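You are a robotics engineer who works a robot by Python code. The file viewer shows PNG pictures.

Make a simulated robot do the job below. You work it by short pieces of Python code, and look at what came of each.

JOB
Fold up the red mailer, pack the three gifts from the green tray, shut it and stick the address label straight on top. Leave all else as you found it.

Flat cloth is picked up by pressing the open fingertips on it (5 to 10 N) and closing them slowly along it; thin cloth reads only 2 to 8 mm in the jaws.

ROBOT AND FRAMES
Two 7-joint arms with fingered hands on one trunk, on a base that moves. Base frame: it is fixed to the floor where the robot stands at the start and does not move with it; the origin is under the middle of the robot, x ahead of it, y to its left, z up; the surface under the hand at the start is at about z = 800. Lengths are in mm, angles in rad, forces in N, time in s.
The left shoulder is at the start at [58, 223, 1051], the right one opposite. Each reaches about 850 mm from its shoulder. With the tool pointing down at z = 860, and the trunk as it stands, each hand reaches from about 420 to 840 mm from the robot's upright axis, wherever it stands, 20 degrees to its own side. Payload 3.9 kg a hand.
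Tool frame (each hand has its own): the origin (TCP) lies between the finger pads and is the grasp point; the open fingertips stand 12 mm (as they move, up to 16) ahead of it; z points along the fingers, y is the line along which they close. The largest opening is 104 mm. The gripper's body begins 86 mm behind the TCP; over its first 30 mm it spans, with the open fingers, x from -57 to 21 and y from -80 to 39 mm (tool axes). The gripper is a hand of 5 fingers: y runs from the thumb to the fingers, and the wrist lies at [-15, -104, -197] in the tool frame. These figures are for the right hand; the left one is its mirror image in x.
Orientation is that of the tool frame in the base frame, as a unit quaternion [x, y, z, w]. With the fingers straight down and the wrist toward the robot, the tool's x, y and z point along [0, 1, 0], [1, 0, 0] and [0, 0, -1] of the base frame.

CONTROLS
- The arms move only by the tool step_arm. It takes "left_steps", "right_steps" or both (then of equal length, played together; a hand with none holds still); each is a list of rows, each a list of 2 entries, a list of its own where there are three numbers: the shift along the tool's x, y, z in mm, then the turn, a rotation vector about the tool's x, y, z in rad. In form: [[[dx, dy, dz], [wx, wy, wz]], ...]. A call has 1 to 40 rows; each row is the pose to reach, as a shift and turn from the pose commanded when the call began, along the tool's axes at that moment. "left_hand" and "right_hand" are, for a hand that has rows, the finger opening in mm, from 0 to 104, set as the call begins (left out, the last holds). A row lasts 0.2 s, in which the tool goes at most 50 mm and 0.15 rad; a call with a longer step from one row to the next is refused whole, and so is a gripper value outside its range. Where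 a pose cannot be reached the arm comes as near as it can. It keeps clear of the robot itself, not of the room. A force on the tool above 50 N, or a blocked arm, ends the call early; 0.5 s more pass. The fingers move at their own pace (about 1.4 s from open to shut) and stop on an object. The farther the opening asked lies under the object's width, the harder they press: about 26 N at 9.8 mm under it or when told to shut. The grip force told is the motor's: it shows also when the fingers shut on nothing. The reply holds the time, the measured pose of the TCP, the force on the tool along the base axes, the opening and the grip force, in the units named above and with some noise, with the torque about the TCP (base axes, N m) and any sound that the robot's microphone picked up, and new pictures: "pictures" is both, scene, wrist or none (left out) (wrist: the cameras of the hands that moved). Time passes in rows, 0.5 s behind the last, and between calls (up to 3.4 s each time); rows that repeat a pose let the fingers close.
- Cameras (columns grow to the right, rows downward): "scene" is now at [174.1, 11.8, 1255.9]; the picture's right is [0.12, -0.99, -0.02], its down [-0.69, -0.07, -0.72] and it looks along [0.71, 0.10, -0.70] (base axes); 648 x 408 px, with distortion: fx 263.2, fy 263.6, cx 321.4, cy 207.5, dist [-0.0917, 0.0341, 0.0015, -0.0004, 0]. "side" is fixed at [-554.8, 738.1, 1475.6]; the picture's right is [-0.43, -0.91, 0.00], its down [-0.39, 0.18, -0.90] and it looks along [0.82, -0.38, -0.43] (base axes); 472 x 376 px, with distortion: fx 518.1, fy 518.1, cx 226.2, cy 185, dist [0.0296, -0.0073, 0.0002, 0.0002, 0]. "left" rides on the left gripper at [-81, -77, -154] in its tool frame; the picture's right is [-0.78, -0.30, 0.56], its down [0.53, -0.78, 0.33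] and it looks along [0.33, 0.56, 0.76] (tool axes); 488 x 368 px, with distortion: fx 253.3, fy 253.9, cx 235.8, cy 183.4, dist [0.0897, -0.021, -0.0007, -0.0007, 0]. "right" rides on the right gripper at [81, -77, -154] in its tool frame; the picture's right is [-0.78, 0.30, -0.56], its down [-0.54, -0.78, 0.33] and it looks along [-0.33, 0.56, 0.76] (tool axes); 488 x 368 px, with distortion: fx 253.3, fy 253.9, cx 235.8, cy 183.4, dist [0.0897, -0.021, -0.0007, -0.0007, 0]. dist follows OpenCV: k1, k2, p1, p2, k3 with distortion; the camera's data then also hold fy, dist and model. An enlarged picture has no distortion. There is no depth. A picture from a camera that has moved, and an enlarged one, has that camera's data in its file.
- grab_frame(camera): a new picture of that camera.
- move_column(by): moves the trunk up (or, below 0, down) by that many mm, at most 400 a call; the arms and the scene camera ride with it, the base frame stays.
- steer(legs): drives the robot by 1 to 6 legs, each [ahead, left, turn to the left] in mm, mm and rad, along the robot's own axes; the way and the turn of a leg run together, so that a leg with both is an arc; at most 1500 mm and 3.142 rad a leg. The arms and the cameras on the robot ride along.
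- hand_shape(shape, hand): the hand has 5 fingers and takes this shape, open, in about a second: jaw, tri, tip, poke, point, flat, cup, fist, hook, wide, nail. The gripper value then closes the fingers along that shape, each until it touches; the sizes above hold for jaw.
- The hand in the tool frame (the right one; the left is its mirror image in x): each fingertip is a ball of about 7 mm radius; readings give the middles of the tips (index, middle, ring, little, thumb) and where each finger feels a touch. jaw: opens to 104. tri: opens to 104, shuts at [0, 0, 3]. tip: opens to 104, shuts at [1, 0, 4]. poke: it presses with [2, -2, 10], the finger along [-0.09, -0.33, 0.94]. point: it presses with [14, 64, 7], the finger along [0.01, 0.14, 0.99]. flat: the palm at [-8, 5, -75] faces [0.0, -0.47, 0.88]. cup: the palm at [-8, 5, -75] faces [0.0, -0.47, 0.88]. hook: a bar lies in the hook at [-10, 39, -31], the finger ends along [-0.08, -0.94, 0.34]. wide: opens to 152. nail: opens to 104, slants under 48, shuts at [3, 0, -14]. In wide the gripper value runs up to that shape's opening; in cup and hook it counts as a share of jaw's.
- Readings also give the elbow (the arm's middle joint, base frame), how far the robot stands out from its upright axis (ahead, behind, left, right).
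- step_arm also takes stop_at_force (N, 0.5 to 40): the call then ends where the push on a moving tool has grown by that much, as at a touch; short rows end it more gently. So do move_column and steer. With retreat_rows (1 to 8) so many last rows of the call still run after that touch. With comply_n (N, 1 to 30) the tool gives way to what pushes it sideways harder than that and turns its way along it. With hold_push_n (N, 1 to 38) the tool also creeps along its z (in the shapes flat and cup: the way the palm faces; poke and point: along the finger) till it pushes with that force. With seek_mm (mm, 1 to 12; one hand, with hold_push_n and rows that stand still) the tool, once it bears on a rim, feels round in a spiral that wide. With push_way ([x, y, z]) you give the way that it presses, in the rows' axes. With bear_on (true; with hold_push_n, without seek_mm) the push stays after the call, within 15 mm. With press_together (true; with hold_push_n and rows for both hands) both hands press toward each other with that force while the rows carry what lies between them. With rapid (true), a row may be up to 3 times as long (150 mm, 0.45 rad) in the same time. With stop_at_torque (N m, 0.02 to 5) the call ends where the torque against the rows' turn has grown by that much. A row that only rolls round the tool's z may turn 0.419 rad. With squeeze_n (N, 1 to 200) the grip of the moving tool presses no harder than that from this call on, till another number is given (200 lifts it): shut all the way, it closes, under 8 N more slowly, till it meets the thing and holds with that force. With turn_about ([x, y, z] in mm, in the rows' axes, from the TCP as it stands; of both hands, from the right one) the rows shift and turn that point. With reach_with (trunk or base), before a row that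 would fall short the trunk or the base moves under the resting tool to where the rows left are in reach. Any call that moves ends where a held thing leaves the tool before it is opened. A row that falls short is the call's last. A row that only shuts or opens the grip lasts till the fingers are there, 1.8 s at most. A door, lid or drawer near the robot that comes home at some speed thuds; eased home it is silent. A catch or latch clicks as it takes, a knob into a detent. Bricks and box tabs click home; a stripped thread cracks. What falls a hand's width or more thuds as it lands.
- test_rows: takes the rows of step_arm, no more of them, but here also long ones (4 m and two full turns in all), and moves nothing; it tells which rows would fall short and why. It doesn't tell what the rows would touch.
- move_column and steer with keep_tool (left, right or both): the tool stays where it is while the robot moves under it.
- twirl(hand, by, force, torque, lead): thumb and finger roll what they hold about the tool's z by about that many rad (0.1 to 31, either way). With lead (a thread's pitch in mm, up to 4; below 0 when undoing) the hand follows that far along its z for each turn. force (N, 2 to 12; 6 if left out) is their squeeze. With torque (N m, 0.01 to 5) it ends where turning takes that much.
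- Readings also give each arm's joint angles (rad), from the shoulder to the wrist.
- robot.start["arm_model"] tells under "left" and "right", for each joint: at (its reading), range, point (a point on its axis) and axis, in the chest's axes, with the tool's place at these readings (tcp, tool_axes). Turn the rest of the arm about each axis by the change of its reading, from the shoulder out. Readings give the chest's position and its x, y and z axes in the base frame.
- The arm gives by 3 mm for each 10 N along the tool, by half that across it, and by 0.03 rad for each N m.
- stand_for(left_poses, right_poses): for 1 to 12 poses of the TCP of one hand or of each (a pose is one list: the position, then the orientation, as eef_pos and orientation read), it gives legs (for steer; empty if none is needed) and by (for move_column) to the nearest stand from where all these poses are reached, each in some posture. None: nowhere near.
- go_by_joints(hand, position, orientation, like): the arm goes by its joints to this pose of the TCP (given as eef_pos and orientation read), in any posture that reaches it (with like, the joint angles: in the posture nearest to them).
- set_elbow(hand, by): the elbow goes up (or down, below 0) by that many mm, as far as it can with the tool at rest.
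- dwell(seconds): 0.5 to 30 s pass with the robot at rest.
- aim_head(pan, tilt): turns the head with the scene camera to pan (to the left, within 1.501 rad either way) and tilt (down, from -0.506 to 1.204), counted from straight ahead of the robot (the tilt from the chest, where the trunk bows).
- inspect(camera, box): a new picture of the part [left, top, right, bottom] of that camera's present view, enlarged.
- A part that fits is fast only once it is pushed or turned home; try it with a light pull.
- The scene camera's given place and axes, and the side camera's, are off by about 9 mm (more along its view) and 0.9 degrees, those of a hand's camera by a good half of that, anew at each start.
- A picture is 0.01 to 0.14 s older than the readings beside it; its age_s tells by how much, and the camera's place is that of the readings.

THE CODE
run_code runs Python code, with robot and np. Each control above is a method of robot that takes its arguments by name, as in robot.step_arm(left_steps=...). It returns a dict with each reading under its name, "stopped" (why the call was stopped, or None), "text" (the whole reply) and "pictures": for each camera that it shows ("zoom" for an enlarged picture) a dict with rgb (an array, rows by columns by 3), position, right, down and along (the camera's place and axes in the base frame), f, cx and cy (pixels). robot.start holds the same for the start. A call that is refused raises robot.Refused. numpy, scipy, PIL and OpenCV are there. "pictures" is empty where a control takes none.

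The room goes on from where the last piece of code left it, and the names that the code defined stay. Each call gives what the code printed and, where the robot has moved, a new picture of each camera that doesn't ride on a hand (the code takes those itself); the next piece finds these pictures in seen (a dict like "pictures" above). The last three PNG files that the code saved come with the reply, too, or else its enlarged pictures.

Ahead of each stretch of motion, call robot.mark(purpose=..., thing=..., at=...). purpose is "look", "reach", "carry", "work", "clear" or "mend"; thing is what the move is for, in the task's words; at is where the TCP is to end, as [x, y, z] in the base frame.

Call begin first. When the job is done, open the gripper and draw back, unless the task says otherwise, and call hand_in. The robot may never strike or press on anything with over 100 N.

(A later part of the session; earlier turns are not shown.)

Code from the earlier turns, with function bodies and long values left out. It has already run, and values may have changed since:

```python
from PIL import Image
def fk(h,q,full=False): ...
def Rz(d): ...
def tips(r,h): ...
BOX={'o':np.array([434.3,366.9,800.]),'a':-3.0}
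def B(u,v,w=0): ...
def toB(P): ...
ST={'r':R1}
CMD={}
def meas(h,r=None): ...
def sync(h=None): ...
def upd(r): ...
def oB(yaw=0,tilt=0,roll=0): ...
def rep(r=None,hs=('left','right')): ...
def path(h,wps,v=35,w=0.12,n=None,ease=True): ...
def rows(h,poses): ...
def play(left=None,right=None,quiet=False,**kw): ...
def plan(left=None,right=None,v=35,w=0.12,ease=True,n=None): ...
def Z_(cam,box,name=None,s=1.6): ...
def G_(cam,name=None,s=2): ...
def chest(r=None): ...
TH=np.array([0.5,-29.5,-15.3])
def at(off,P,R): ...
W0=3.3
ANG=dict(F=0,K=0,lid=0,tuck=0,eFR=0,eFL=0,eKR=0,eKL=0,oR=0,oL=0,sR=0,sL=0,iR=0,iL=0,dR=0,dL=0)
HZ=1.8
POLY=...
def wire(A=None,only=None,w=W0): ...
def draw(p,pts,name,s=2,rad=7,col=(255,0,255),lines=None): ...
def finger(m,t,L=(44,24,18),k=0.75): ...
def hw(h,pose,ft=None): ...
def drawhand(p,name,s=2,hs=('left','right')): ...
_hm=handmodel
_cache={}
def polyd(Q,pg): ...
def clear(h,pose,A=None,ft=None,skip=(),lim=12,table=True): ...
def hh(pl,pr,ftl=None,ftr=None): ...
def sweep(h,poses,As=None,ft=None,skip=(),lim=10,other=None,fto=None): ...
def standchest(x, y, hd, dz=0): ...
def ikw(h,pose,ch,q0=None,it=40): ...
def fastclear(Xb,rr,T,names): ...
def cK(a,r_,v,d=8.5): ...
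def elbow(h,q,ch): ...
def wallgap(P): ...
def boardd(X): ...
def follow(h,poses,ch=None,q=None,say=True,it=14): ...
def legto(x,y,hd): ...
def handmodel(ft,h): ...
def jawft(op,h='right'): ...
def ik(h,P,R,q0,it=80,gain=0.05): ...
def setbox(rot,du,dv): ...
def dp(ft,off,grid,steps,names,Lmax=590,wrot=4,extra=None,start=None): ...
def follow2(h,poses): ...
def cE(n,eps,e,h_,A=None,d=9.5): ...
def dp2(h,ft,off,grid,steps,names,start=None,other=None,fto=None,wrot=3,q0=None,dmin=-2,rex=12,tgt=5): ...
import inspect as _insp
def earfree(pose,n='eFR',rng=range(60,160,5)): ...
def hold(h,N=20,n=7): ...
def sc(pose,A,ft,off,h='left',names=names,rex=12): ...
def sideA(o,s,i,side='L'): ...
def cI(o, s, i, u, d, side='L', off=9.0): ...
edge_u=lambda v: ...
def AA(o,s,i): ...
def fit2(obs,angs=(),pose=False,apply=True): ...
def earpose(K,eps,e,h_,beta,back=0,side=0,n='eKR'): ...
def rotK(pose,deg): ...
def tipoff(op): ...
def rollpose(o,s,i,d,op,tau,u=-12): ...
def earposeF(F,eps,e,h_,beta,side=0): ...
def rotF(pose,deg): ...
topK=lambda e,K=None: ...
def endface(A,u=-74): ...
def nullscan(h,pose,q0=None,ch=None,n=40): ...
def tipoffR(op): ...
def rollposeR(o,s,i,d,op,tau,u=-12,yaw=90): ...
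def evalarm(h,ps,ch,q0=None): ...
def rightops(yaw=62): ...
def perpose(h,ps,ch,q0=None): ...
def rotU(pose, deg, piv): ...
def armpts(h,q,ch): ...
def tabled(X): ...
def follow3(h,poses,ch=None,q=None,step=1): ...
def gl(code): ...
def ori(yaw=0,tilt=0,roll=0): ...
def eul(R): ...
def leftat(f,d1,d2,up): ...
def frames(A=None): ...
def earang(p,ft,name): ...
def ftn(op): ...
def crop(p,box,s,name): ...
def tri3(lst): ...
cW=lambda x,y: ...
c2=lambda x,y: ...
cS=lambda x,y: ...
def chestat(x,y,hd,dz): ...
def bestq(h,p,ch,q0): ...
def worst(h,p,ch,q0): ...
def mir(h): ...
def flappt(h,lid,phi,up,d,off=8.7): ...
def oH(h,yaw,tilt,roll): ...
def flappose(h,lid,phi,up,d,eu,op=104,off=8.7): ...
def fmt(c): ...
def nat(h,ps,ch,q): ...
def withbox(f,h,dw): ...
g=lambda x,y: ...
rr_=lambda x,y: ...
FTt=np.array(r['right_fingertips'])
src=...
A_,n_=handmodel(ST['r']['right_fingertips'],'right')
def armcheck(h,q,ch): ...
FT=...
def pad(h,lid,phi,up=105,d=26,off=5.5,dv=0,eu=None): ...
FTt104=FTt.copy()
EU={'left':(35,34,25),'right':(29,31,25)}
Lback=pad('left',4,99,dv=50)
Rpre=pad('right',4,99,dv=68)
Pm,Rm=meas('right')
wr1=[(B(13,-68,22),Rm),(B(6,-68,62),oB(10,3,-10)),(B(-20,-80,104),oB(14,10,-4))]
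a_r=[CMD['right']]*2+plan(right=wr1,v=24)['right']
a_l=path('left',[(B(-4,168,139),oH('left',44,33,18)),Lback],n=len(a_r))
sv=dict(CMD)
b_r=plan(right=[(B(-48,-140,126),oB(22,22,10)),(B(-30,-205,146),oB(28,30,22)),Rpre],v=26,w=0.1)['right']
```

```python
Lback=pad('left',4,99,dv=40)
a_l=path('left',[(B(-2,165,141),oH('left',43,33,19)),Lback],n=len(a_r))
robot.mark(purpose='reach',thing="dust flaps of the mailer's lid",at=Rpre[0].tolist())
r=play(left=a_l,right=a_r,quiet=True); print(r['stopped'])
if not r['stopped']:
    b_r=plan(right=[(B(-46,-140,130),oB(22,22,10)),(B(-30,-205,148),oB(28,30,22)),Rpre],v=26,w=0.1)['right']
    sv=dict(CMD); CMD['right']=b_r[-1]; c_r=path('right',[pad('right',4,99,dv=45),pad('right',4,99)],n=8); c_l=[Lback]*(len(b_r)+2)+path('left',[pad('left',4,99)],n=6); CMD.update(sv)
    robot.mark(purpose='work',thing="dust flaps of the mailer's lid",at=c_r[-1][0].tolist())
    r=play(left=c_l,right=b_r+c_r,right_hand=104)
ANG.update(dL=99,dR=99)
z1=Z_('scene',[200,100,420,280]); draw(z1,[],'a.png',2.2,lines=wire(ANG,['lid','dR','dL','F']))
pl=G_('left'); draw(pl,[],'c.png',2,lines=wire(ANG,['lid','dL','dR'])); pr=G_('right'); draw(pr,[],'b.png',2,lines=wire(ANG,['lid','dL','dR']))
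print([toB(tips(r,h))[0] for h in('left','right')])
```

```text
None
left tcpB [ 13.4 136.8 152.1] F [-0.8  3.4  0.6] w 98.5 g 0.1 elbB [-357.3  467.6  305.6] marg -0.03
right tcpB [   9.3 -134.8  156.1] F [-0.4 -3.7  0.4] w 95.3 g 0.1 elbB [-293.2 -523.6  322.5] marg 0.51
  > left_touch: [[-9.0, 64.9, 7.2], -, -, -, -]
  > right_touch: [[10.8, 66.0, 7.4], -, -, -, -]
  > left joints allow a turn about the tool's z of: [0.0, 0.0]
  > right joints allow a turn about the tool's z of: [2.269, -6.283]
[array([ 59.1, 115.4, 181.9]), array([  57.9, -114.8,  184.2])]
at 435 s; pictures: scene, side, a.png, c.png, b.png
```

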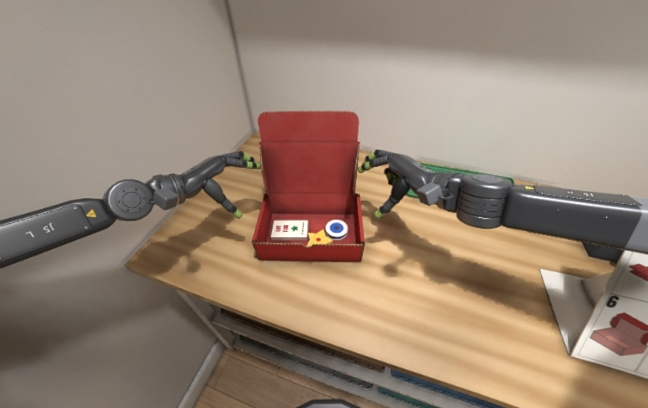

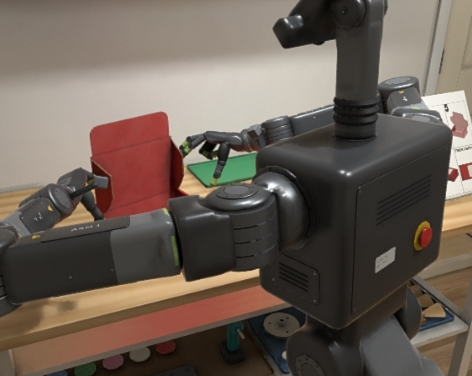

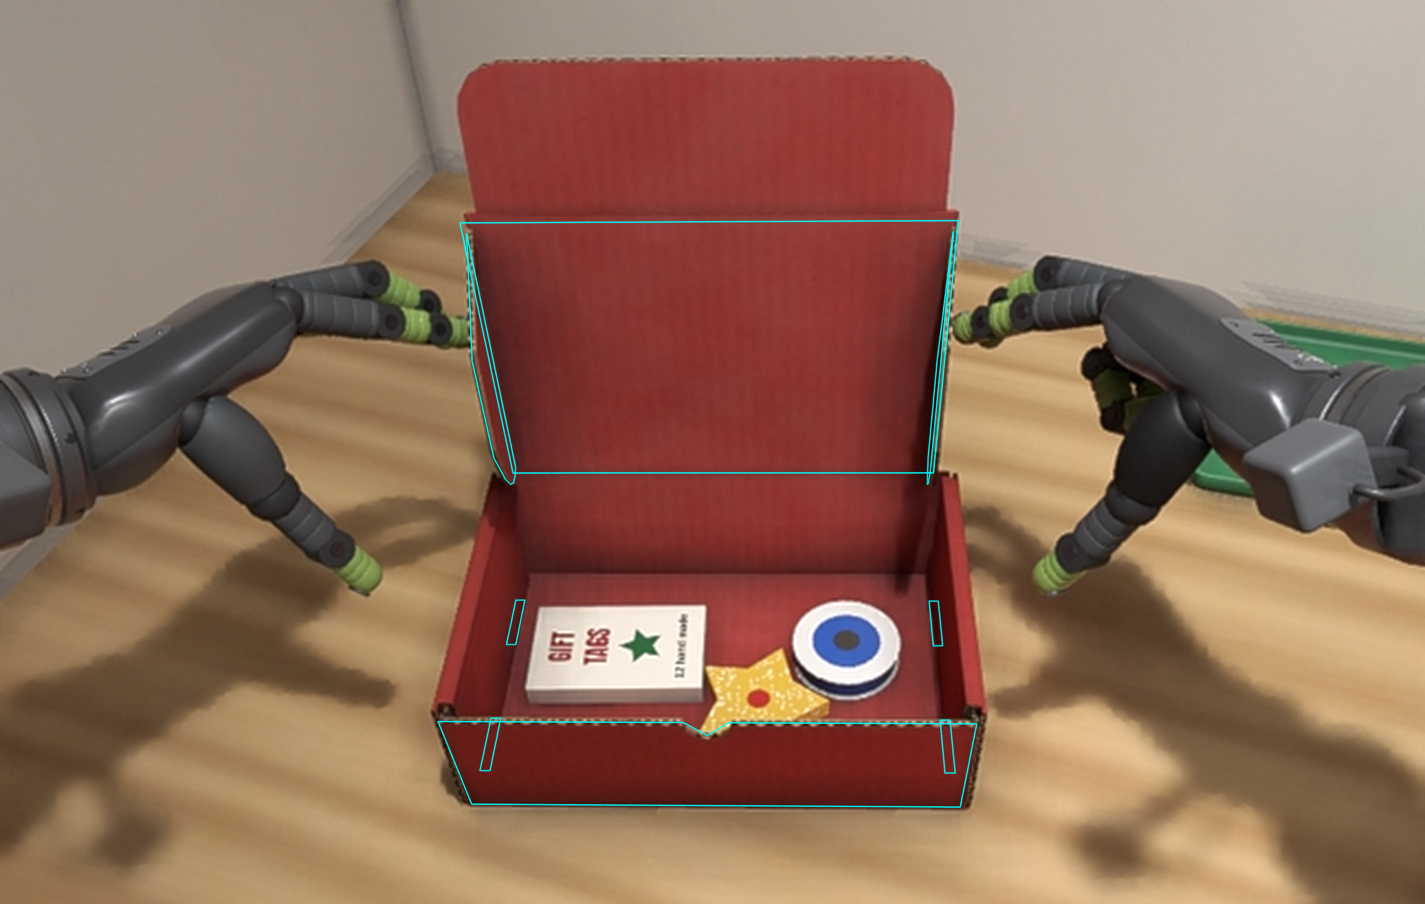

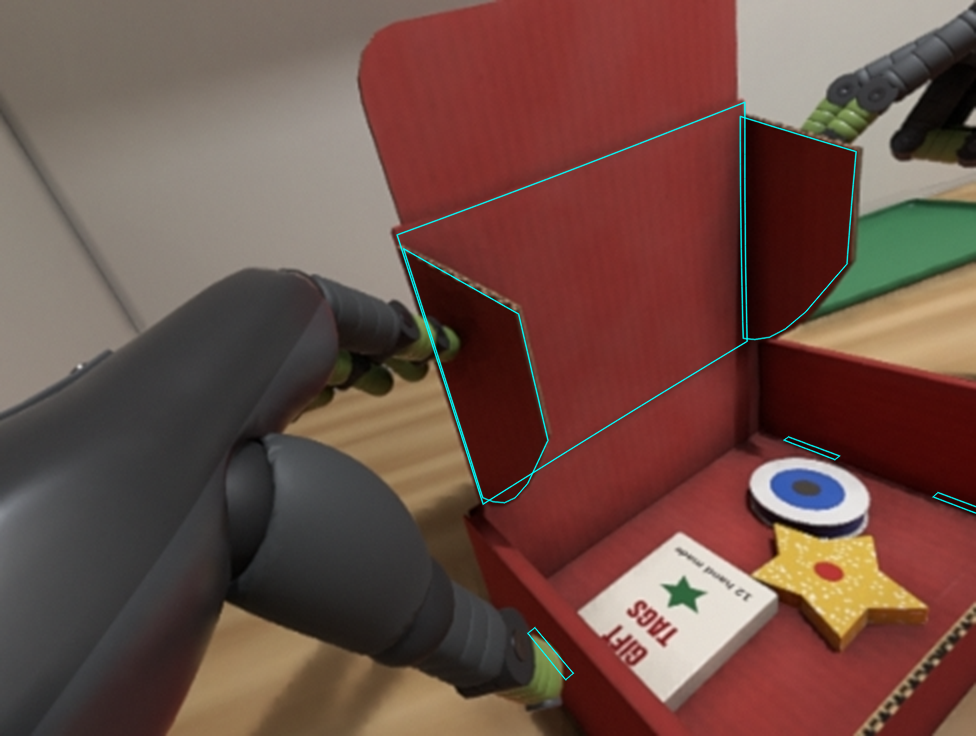

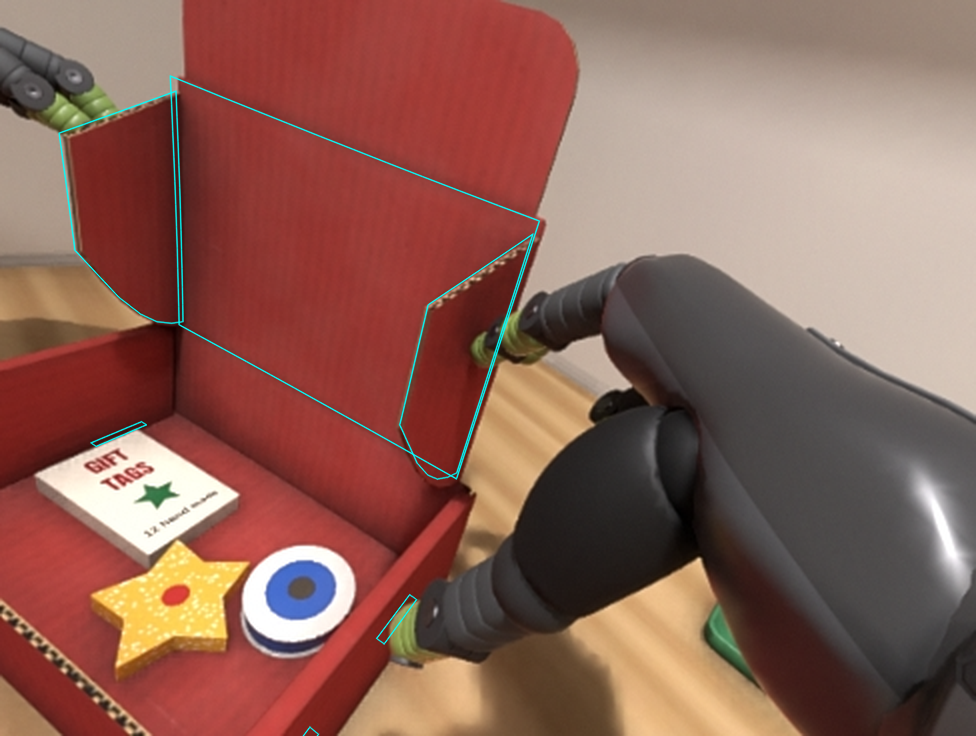

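```python
print(ST['r']['left_joint angles'],ST['r']['right_joint angles'],ST['r']['left_fingertips'][0],ST['r']['right_fingertips'][0])
def arc(h,ths,dr=3.0,th0=4):
    return [pad(h,t,99.5,up=105-dr*min(1,(t-th0)/15)) for t in ths]
ths=np.linspace(4,32,8)[1:]
aL,aR=arc('left',ths),arc('right',ths)
print(robot.test_rows(left_steps=rows('left',aL+arc('left',[40,48,55])),right_steps=rows('right',aR+arc('right',[40,48,55])))['text'])
follow3('left',aL+arc('left',[40,48,55]))
for o in nullscan('left',CMD['left'])[::2]: print(o)
```

```text
[1.501, 1.129, -1.667, 1.829, -1.14, 0.106, 3.033] [1.651, 0.993, -1.829, 2.007, 0.232, -0.382, 1.812] [-5.0, 58.3, 2.9] [6.8, 59.1, 3.2]
every row is in reach
left fingertips at the last pose, as now bent (base frame): [[482.0, 523.0, 922.0], [488.0, 537.0, 913.0], [493.0, 553.0, 910.0], [487.0, 576.0, 916.0], [382.0, 536.0, 859.0]]
right fingertips at the last pose, as now bent (base frame): [[539.0, 307.0, 924.0], [548.0, 297.0, 915.0], [501.0, 220.0, 923.0], [506.0, 208.0, 923.0], [452.0, 249.0, 865.0]]
left 0.45/41/186 0.45/40/182 0.46/39/178 0.47/39/174 0.48/39/170 0.48/38/166 0.49/38/162 0.51/38/151 0.52/39/141 0.51/41/130 elbow [   9.   781.1 1077.8]
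(-29, np.float64(-0.2), [-307.0, 407.0, 448.0], 83, [2.24, 0.78, -2.77, 1.82, 1.62, 0.49, 0.67])
(-27, np.float64(-0.05), [-319.0, 427.0, 424.0], 67, [2.17, 0.88, -2.62, 1.82, 1.54, 0.37, 0.67])
(-25, np.float64(0.1), [-328.0, 442.0, 400.0], 57, [2.09, 0.96, -2.47, 1.82, 1.44, 0.27, 0.7])
(-23, np.float64(0.24), [-336.0, 451.0, 380.0], 50, [1.99, 1.01, -2.33, 1.82, 1.32, 0.19, 0.76])
(-21, np.float64(0.35), [-341.0, 456.0, 366.0], 47, [1.92, 1.05, -2.21, 1.82, 1.17, 0.14, 0.87])
(-19, np.float64(0.43), [-344.0, 459.0, 356.0], 45, [1.86, 1.07, -2.14, 1.82, 1.01, 0.11, 1.01])
(-17, np.float64(0.49), [-346.0, 461.0, 349.0], 44, [1.82, 1.08, -2.08, 1.82, 0.84, 0.09, 1.17])
(-15, np.float64(0.53), [-347.0, 462.0, 344.0], 43, [1.79, 1.09, -2.04, 1.82, 0.66, 0.08, 1.32])
(-13, np.float64(0.56), [-348.0, 463.0, 341.0], 43, [1.76, 1.09, -2.0, 1.82, 0.49, 0.07, 1.49])
(-11, np.float64(0.59), [-349.0, 463.0, 337.0], 43, [1.74, 1.1, -1.98, 1.82, 0.32, 0.06, 1.65])
(-9, np.float64(0.62), [-350.0, 464.0, 334.0], 42, [1.72, 1.1, -1.95, 1.82, 0.15, 0.06, 1.81])
(-7, np.float64(0.64), [-351.0, 464.0, 332.0], 42, [1.7, 1.1, -1.92, 1.82, -0.02, 0.06, 1.98])
(-5, np.float64(0.67), [-352.0, 465.0, 329.0], 42, [1.68, 1.11, -1.9, 1.82, -0.19, 0.06, 2.14])
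(-3, np.float64(0.69), [-352.0, 465.0, 326.0], 42, [1.66, 1.11, -1.87, 1.82, -0.36, 0.06, 2.31])
(-1, np.float64(0.53), [-353.0, 465.0, 323.0], 42, [1.63, 1.11, -1.84, 1.82, -0.54, 0.07, 2.47])
(2, np.float64(0.29), [-355.0, 466.0, 316.0], 42, [1.58, 1.12, -1.78, 1.82, -0.79, 0.08, 2.71])
(4, np.float64(0.14), [-356.0, 467.0, 310.0], 42, [1.54, 1.12, -1.72, 1.82, -0.96, 0.1, 2.86])
(6, np.float64(0.0), [-359.0, 467.0, 301.0], 42, [1.47, 1.13, -1.63, 1.82, -1.12, 0.13, 3.0])
(8, np.float64(-0.11), [-361.0, 467.0, 289.0], 43, [1.38, 1.13, -1.51, 1.82, -1.26, 0.17, 3.11])
(10, np.float64(-0.18), [-365.0, 466.0, 273.0], 45, [1.26, 1.12, -1.36, 1.82, -1.37, 0.22, 3.18])
(12, np.float64(-0.22), [-368.0, 463.0, 255.0], 48, [1.13, 1.1, -1.19, 1.82, -1.45, 0.29, 3.22])
(14, np.float64(-0.24), [-371.0, 459.0, 235.0], 53, [1.0, 1.07, -1.02, 1.82, -1.52, 0.36, 3.24])
(16, np.float64(-0.24), [-374.0, 452.0, 212.0], 61, [0.88, 1.03, -0.85, 1.82, -1.58, 0.44, 3.25])
(18, np.float64(-0.24), [-376.0, 441.0, 188.0], 72, [0.77, 0.96, -0.68, 1.82, -1.64, 0.54, 3.24])
(20, np.float64(-0.22), [-378.0, 425.0, 161.0], 87, [0.67, 0.88, -0.52, 1.82, -1.7, 0.64, 3.22])
(22, np.float64(-0.19), [-378.0, 404.0, 133.0], 108, [0.6, 0.78, -0.37, 1.82, -1.77, 0.76, 3.19])
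(24, np.float64(-0.15), [-375.0, 377.0, 106.0], 133, [0.55, 0.66, -0.23, 1.82, -1.83, 0.89, 3.15])
(26, np.float64(-0.1), [-371.0, 344.0, 84.0], 141, [0.53, 0.53, -0.11, 1.82, -1.9, 1.02, 3.1])
(28, np.float64(-0.04), [-363.0, 308.0, 66.0], 141, [0.52, 0.4, 0.01, 1.82, -1.97, 1.16, 3.04])
(30, np.float64(0.03), [-354.0, 269.0, 55.0], 141, [0.53, 0.27, 0.12, 1.82, -2.05, 1.29, 2.98])
(32, np.float64(0.1), [-343.0, 230.0, 51.0], 141, [0.55, 0.14, 0.23, 1.82, -2.14, 1.41, 2.9])
(34, np.float64(0.18), [-331.0, 191.0, 54.0], 141, [0.59, 0.01, 0.34, 1.82, -2.23, 1.53, 2.82])
(36, np.float64(0.27), [-317.0, 155.0, 63.0], 141, [0.64, -0.11, 0.45, 1.82, -2.33, 1.63, 2.73])
(38, np.float64(0.19), [-304.0, 122.0, 78.0], 141, [0.7, -0.21, 0.57, 1.82, -2.43, 1.72, 2.63])
(40, np.float64(0.09), [-291.0, 94.0, 97.0], 141, [0.77, -0.31, 0.69, 1.82, -2.54, 1.8, 2.53])
at 438 s; pictures: scene, side
```

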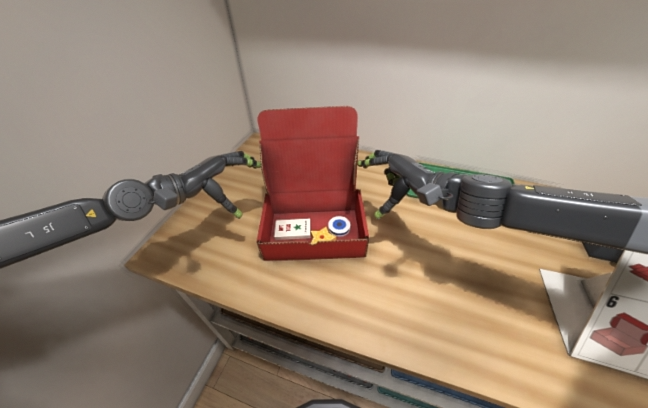

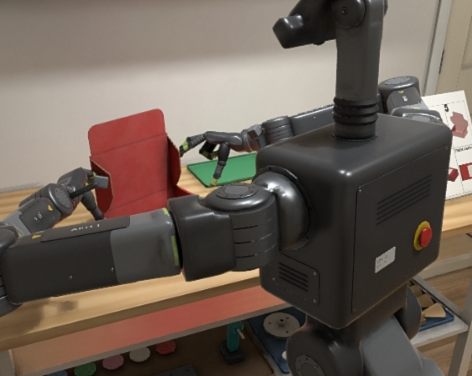

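```python
z1=Z_('scene',[200,100,420,280]); draw(z1,[],'a.png',2.2,lines=wire(ANG,['lid','dR','dL','F']))
pl=G_('left'); draw(pl,[],'c.png',2,lines=wire(ANG,['lid','dL','dR'])); pr=G_('right'); draw(pr,[],'b.png',2,lines=wire(ANG,['lid','dL','dR']))
```

```text
at 441 s; pictures: a.png, c.png, b.png
```

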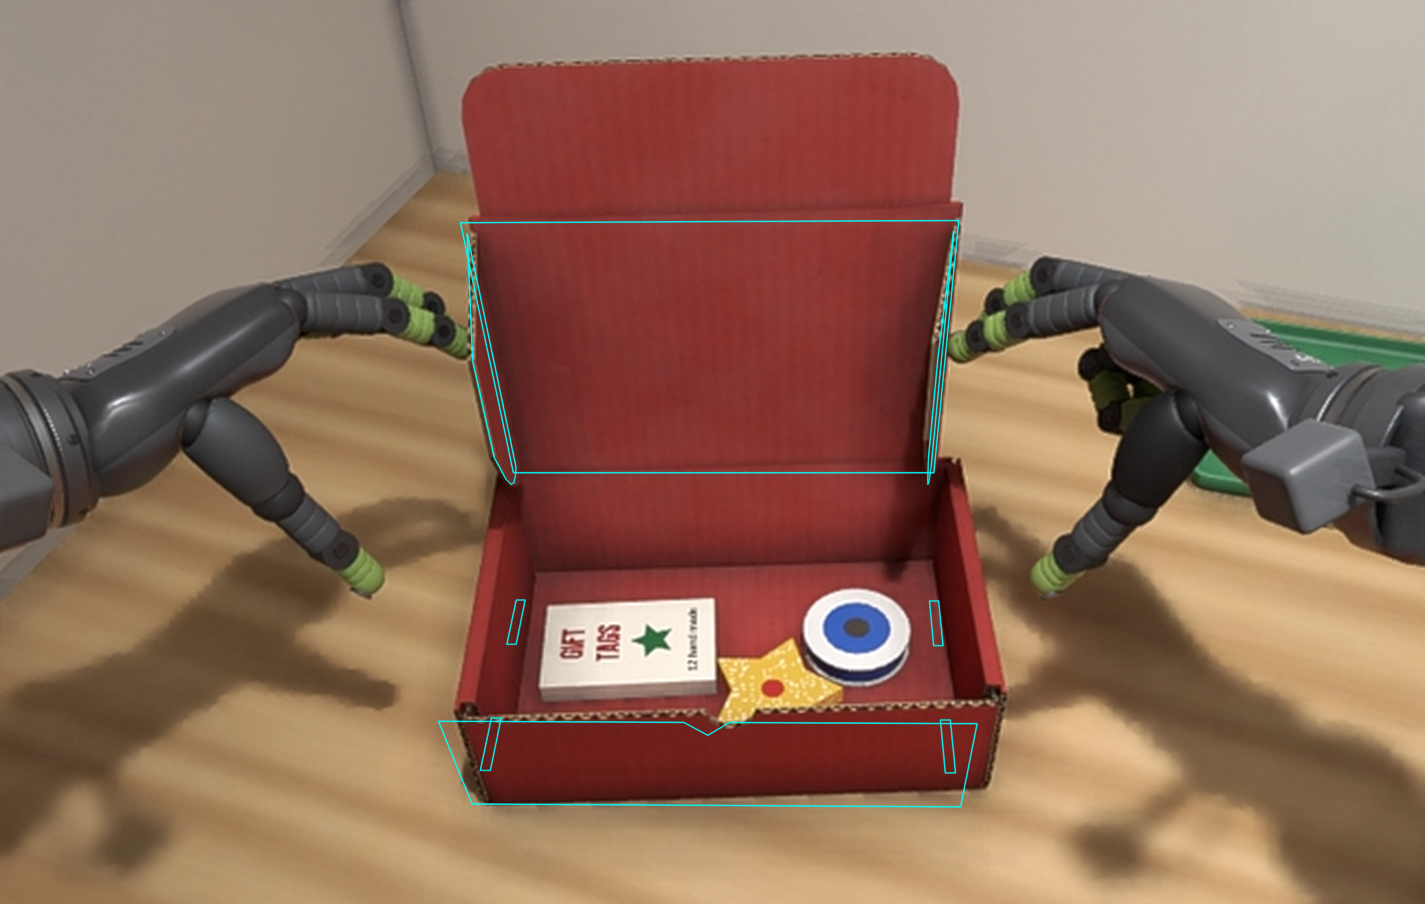

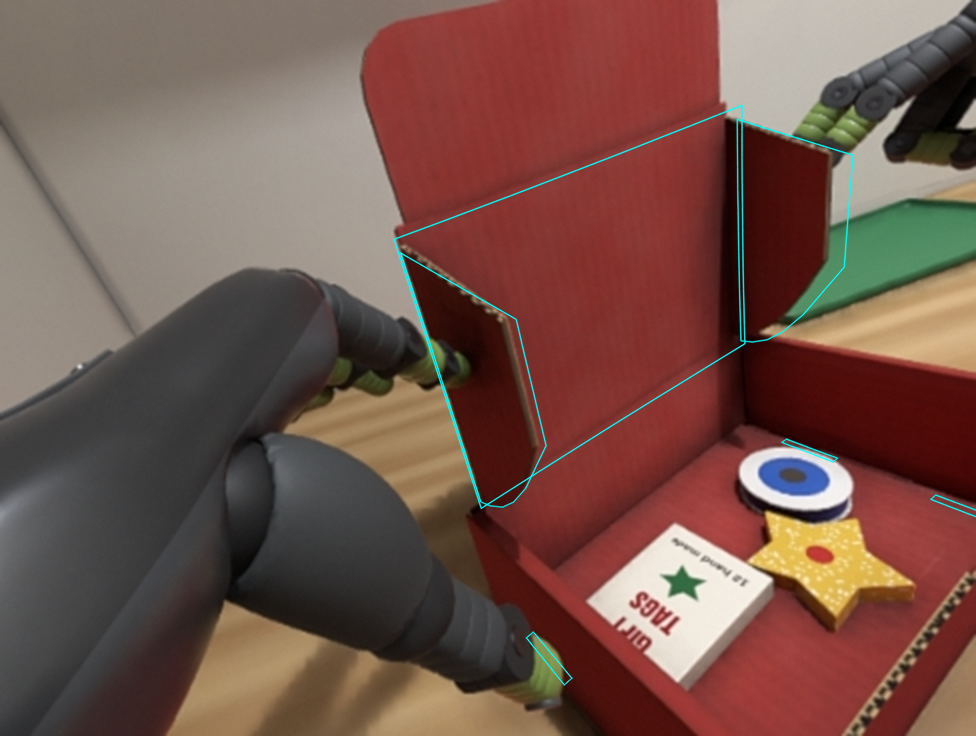

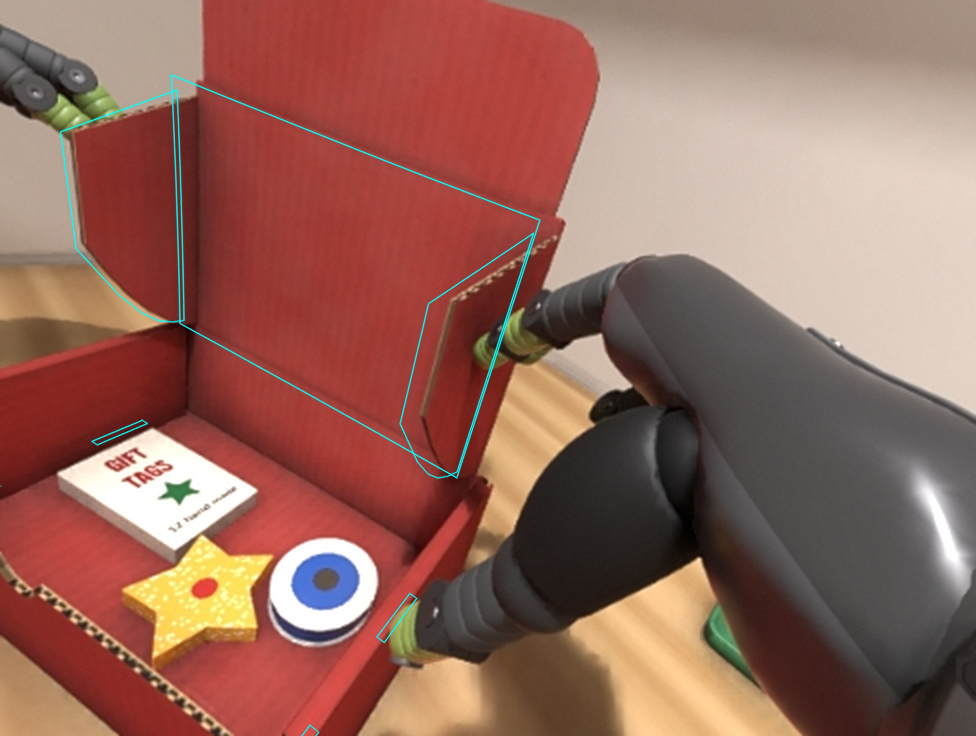

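```python
r=upd(robot.dwell(seconds=0.5))
obs=[(z1,(469,217),2.2,'lid',(301,110.7)),(z1,(963,202),2.2,'lid',(301,-110.7)),(pl,(509,319),2,'dL',(272,176,1.8)),(pl,(537,448),2,'dL',(217,176,1.8)),(pl,(830,153),2,'dR',(272,-176)),(pl,(396,230),2,'lid',(301,110.7)),
 (pr,(453,300),2,'dR',(272,-176,1.8)),(pr,(422,420),2,'dR',(217,-176,1.8)),(pr,(72,135),2,'dL',(272,176,1.8)),(pr,(564,219),2,'lid',(301,-110.7)),
 (z1,(463,717),2.2,'F',(-151.7,118,1.8)),(z1,(999,703),2.2,'F',(-151.7,-118,1.8)),(z1,(483,802),2.2,'oL',(-78,121,0.3)),(z1,(991,788),2.2,'oR',(-78,-121,0.3))]
fit2(obs,('lid','dL','dR','F','K'),pose=True); rep()
for h,n in(('left','dL'),('right','dR')):
    X=toB(tips(r,h))[0]; T_=frames()[n]; print(h,'tip',r[h+'_fingertips'][0],'B',X,'in flap',(X-T_[:3,3])@T_[:3,:3],'cmd-meas',toB(CMD[h][0])-toB(meas(h)[0]),eul(CMD[h][1]),eul(meas(h)[1]))
zl=Z_('left',[170,130,270,220],'c.png',2); zr=Z_('right',[200,130,300,220],'b.png',2)
```

```text
box [532.5 412.6 800. ] 16.99 {'lid': 5.0, 'dL': 93.3, 'dR': 102.0, 'F': 84.8, 'K': 84.9} res [1.2 1.7 0.3 2.1 1.5 2.2 0.9 2.1 1.9 3.  0.  0.4 0.6 1.1]
left tcpB [ 10.  142.  151.3] F [-0.6  1.3  0.3] w 101.4 g 0.0 elbB [-349.4  488.6  306. ] marg -0.03
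right tcpB [  -4.2 -126.4  155.2] F [-0.  -0.7  1.3] w 93.8 g 0.0 elbB [-321.1 -506.2  326.6] marg 0.51
  > left_touch: [[-10.5, 62.1, 9.4], -, -, -, -]
  > right_touch: [[12.6, 55.2, 10.9], -, -, -, -]
left tip [-6.0, 56.2, 3.3] B [ 52.7 118.3 180. ] in flap [255.  140.9  -7.5] cmd-meas [-1.   0.6  0.4] [-37.  34. -25.] [-37.  34. -25.]
right tip [7.8, 49.7, 4.6] B [  36.8 -108.   178.3] in flap [ 253.2 -156.9   -5.3] cmd-meas [ 0.5  0.6 -2. ] [27. 31. 25.] [27. 31. 25.]
at 446 s; pictures: scene, side, c.png, b.png
```

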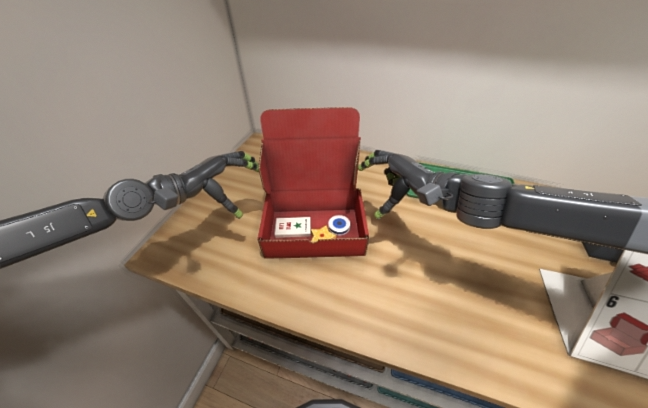

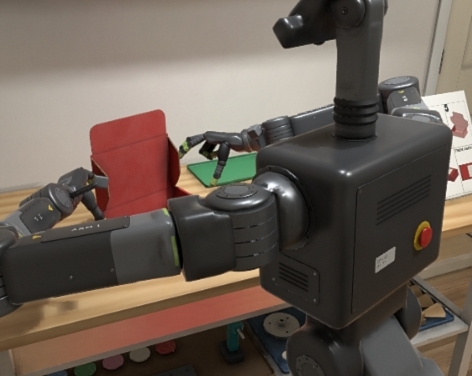

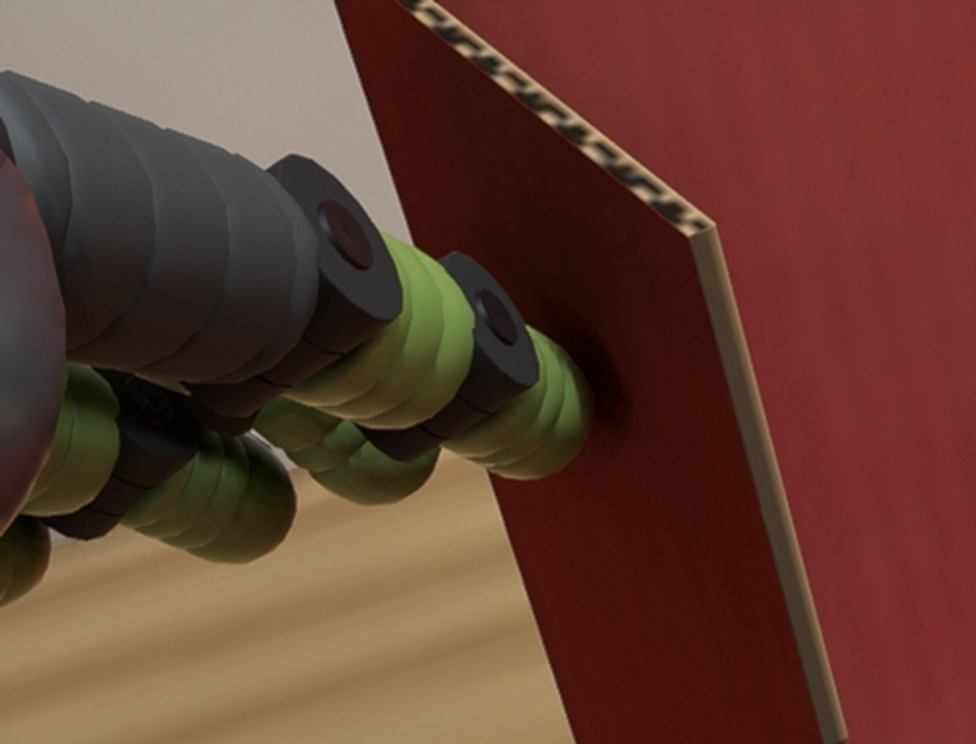

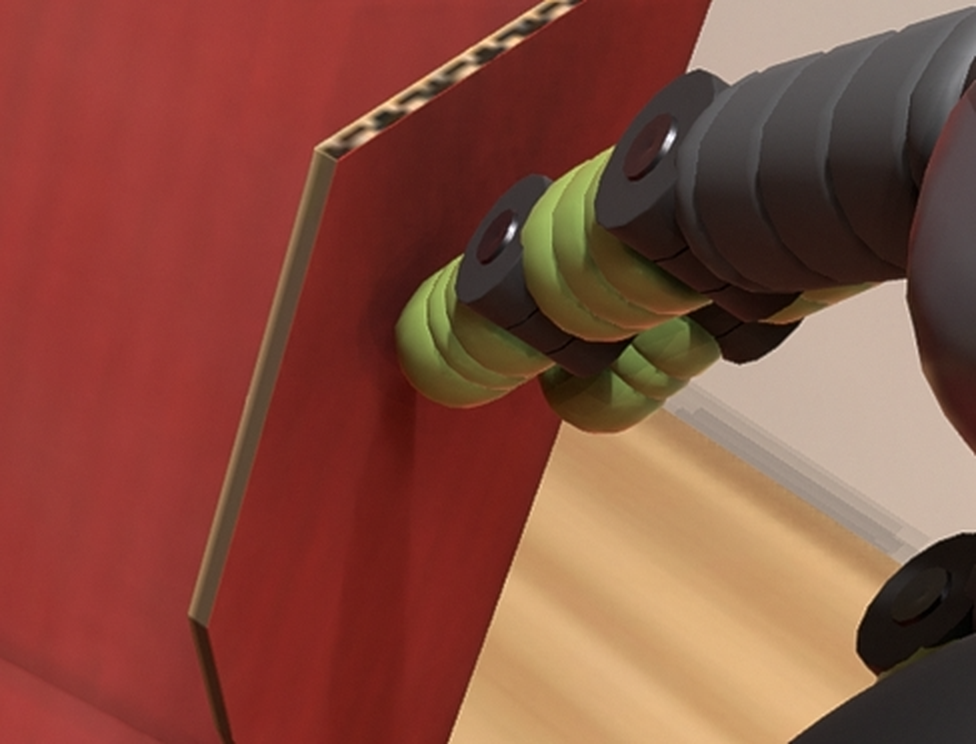

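```python
qL=np.array(ST['r']['left_joint angles']); qR=np.array(ST['r']['right_joint angles']); ch=chest()
nailc=np.array([4.5,5.9,6.1])
for eu in[(0,30,25),(-10,30,25),(-10,35,35),(-20,30,35),(0,45,45),(10,50,55),(-5,20,30),(15,35,60)]:
    out=[]
    n_=(oB(*eu).T@(Rz(BOX['a'])@np.array([0,1,0])))
    for h,q in(('left',qL),('right',qR)):
        ps_=[pad(h,t,98,eu=eu) for t in(5,30,55)]; out.append(nat(h,ps_,ch,q))
    c={}
    for t in(5,55):
        for k,v in clear('right',pad('right',t,98,off=8.7,eu=eu),{'lid':t,'dR':98,'dL':98},FT['right'],lim=10).items():
            if k!='idxT/dR': c[k]=min(c.get(k,99),v)
    print(eu,'n',n_.round(2),'nail %.1f'%(n_@nailc),out,fmt(c),hh(pad('left',55,98,eu=eu),pad('right',55,98,eu=eu),FT['left'],FT['right'])[0])
```

```text
(0, 30, 25) n [ 0.9 -0.2  0.4] nail 5.1 [(0.19, 62.9, 152.44), (0.23, 38.93, 145.01)] {'idx/dR': 1.8} 108
(-10, 30, 25) n [ 0.9 -0.4  0.3] nail 3.6 [(0.2, 90.47, 150.49), (0.26, 37.07, 145.01)] {'idx/dR': 1.6} 38
(-10, 35, 35) n [ 0.8 -0.5  0.4] nail 3.1 [(0.23, 83.96, 124.1), (0.29, 25.55, 116.0)] {'idx/dR': 2.5} 50
(-20, 30, 35) n [ 0.8 -0.6  0.3] nail 1.9 [(0.24, 99.92, 137.86), (0.27, 36.19, 105.31)] {'idx/dR': 2.2, 'thT/F': 9.6} 5
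(0, 45, 45) n [ 0.7 -0.5  0.5] nail 3.3 [(0.3, 73.37, 87.68), (0.35, 20.52, 73.78)] {'idx/dR': 3.5, 'ring/oR': 4.5, 'ring/sR': 6.3, 'ring/F': 6.5, 'ring/eFR': 7.3, 'thT/F': 7.4} 101
(10, 50, 55) n [ 0.6 -0.5  0.7] nail 3.5 [(0.34, 80.98, 72.66), (0.38, 22.02, 54.77)] {'ring/oR': -0.0, 'ring/sR': 2.1, 'ring/F': 3.6, 'ring/eFR': 3.7, 'idx/dR': 4.6, 'ring/iR': 6.5, 'midT/dR': 8.2} 101
(-5, 20, 30) n [ 0.9 -0.2  0.4] nail 5.1 [(0.19, 59.67, 179.18), (0.22, 51.91, 174.52)] {'idx/dR': 2.3} 127
(15, 35, 60) n [ 0.5 -0.3  0.8] nail 5.7 [(0.36, 53.45, 99.85), (0.37, 48.4, 86.68)] {'idx/dR': 5.1, 'midT/dR': 6.9} 156
at 446 s; pictures: none, as the robot has not moved
```

```python
import inspect as _insp
ps=G_('scene'); 
draw(ps,list(tips(ST['r'],'left'))+list(tips(ST['r'],'right')),'a.png',s=2.2,lines=wire(None,['lid','tuck','dL','dR','F','K','oL','oR']))
pl=G_('left'); pr=G_('right')
a=draw(pl,list(tips(ST['r'],'left')),None,s=1.6,lines=wire(None,['lid','tuck','dL','dR']))
b=draw(pr,list(tips(ST['r'],'right')),None,s=1.6,lines=wire(None,['lid','tuck','dL','dR']))
Image.fromarray(np.hstack([a,b])).save('b.png')
pd=G_('side','c.png',2.5)
rep()
```

```text
left tcpB [ 10.  142.  151.3] F [-0.6  1.3  0.3] w 101.4 g 0.0 elbB [-349.4  488.6  306. ] marg -0.03
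right tcpB [  -4.2 -126.4  155.2] F [-0.  -0.7  1.3] w 93.8 g 0.0 elbB [-321.1 -506.2  326.6] marg 0.51
  > left_touch: [[-10.5, 62.1, 9.4], -, -, -, -]
  > right_touch: [[12.6, 55.2, 10.9], -, -, -, -]
at 449 s; pictures: a.png, b.png, c.png
```

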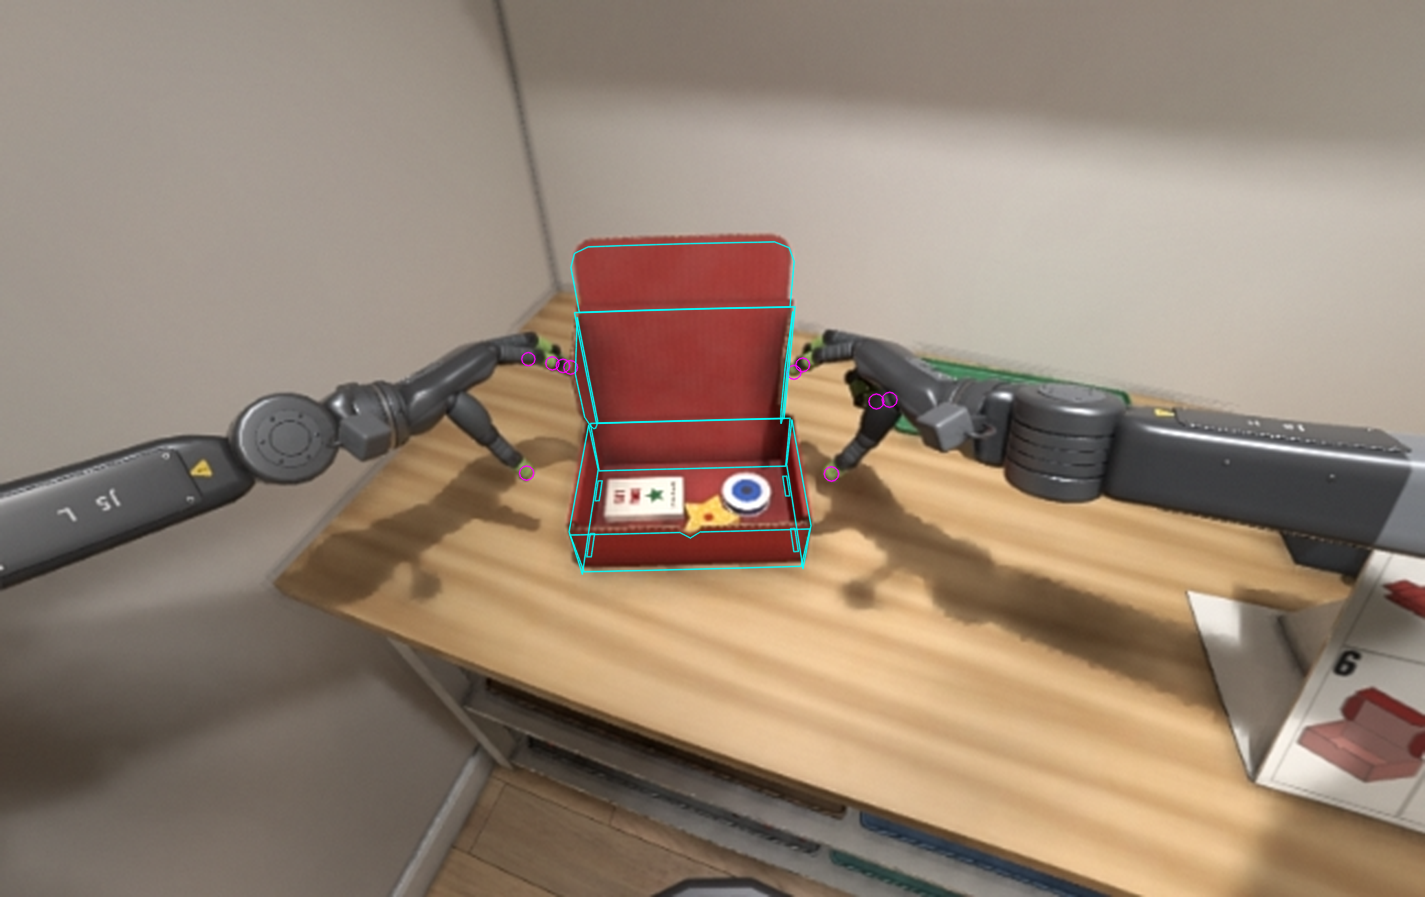

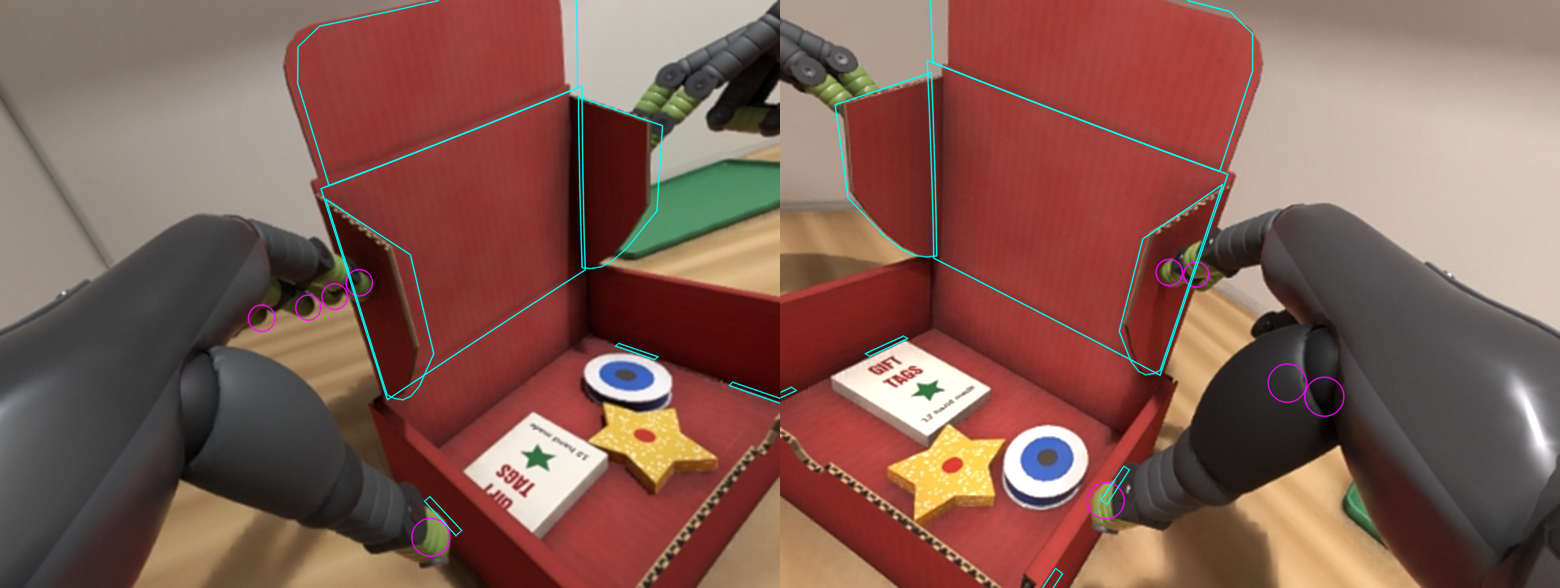

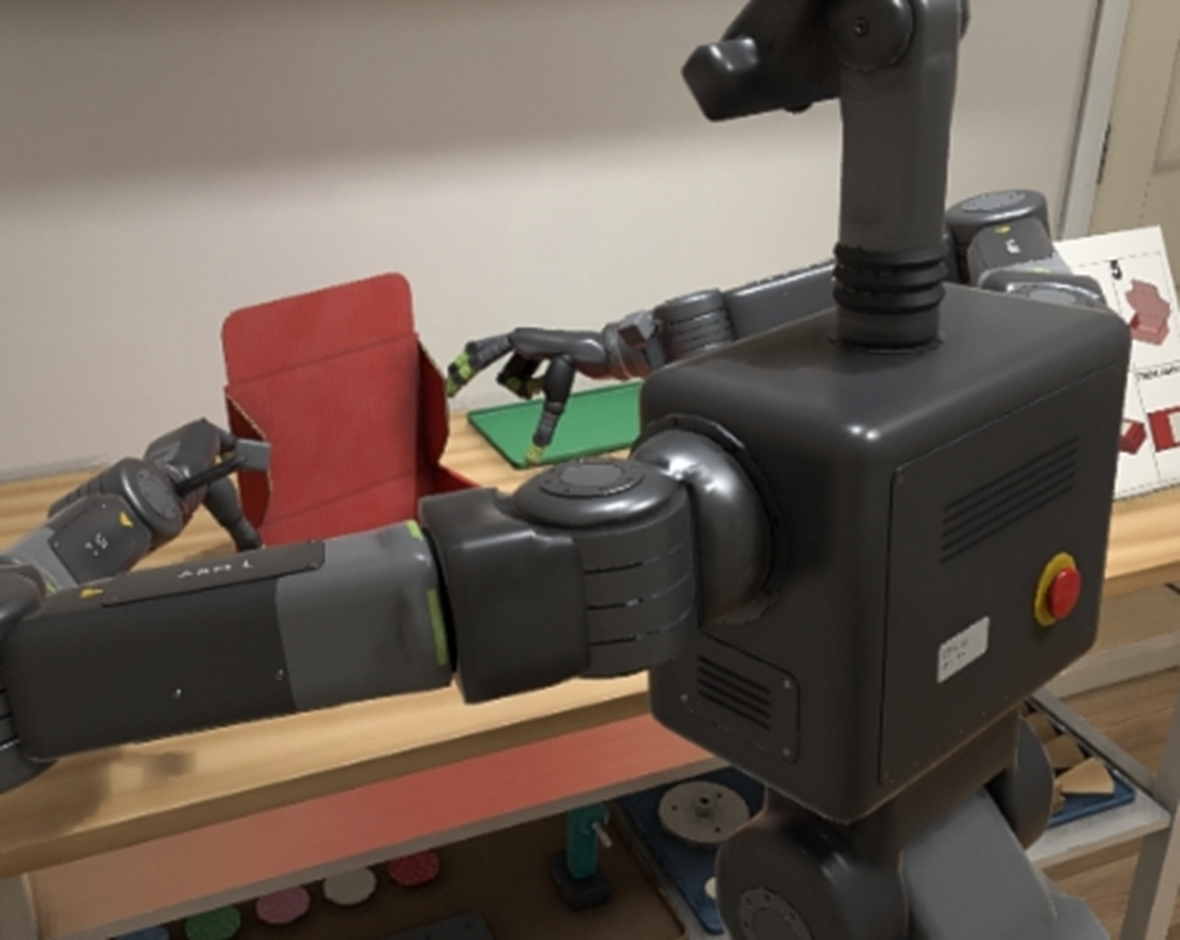

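```python
print(POLY['dR'],POLY['tuck'],POLY['F'],POLY['lid'],W0,HZ)
print(TH)
Image.fromarray(pl['rgb']).resize((488*3,368*3),Image.LANCZOS).save('a.png')
Image.fromarray(pr['rgb']).resize((488*3,368*3),Image.LANCZOS).save('b.png')
```

```text
[(154, -110.7), (156, -120), (161, -131), (170, -142), (185, -155), (217, -176), (272, -176), (294.5, -110.7)] [(301, -105.7), (350, -105.7), (364, -100), (370, -86), (370, 86), (364, 100), (350, 105.7), (301, 105.7)] [(-76.5, -118), (-151.7, -118), (-151.7, -10), (-141, 0), (-151.7, 10), (-151.7, 118), (-76.5, 118)] [(151.5, -110.7), (301, -110.7), (301, 110.7), (151.5, 110.7)] 3.3 1.8
[  0.5 -29.5 -15.3]
at 449 s; pictures: a.png, b.png
```

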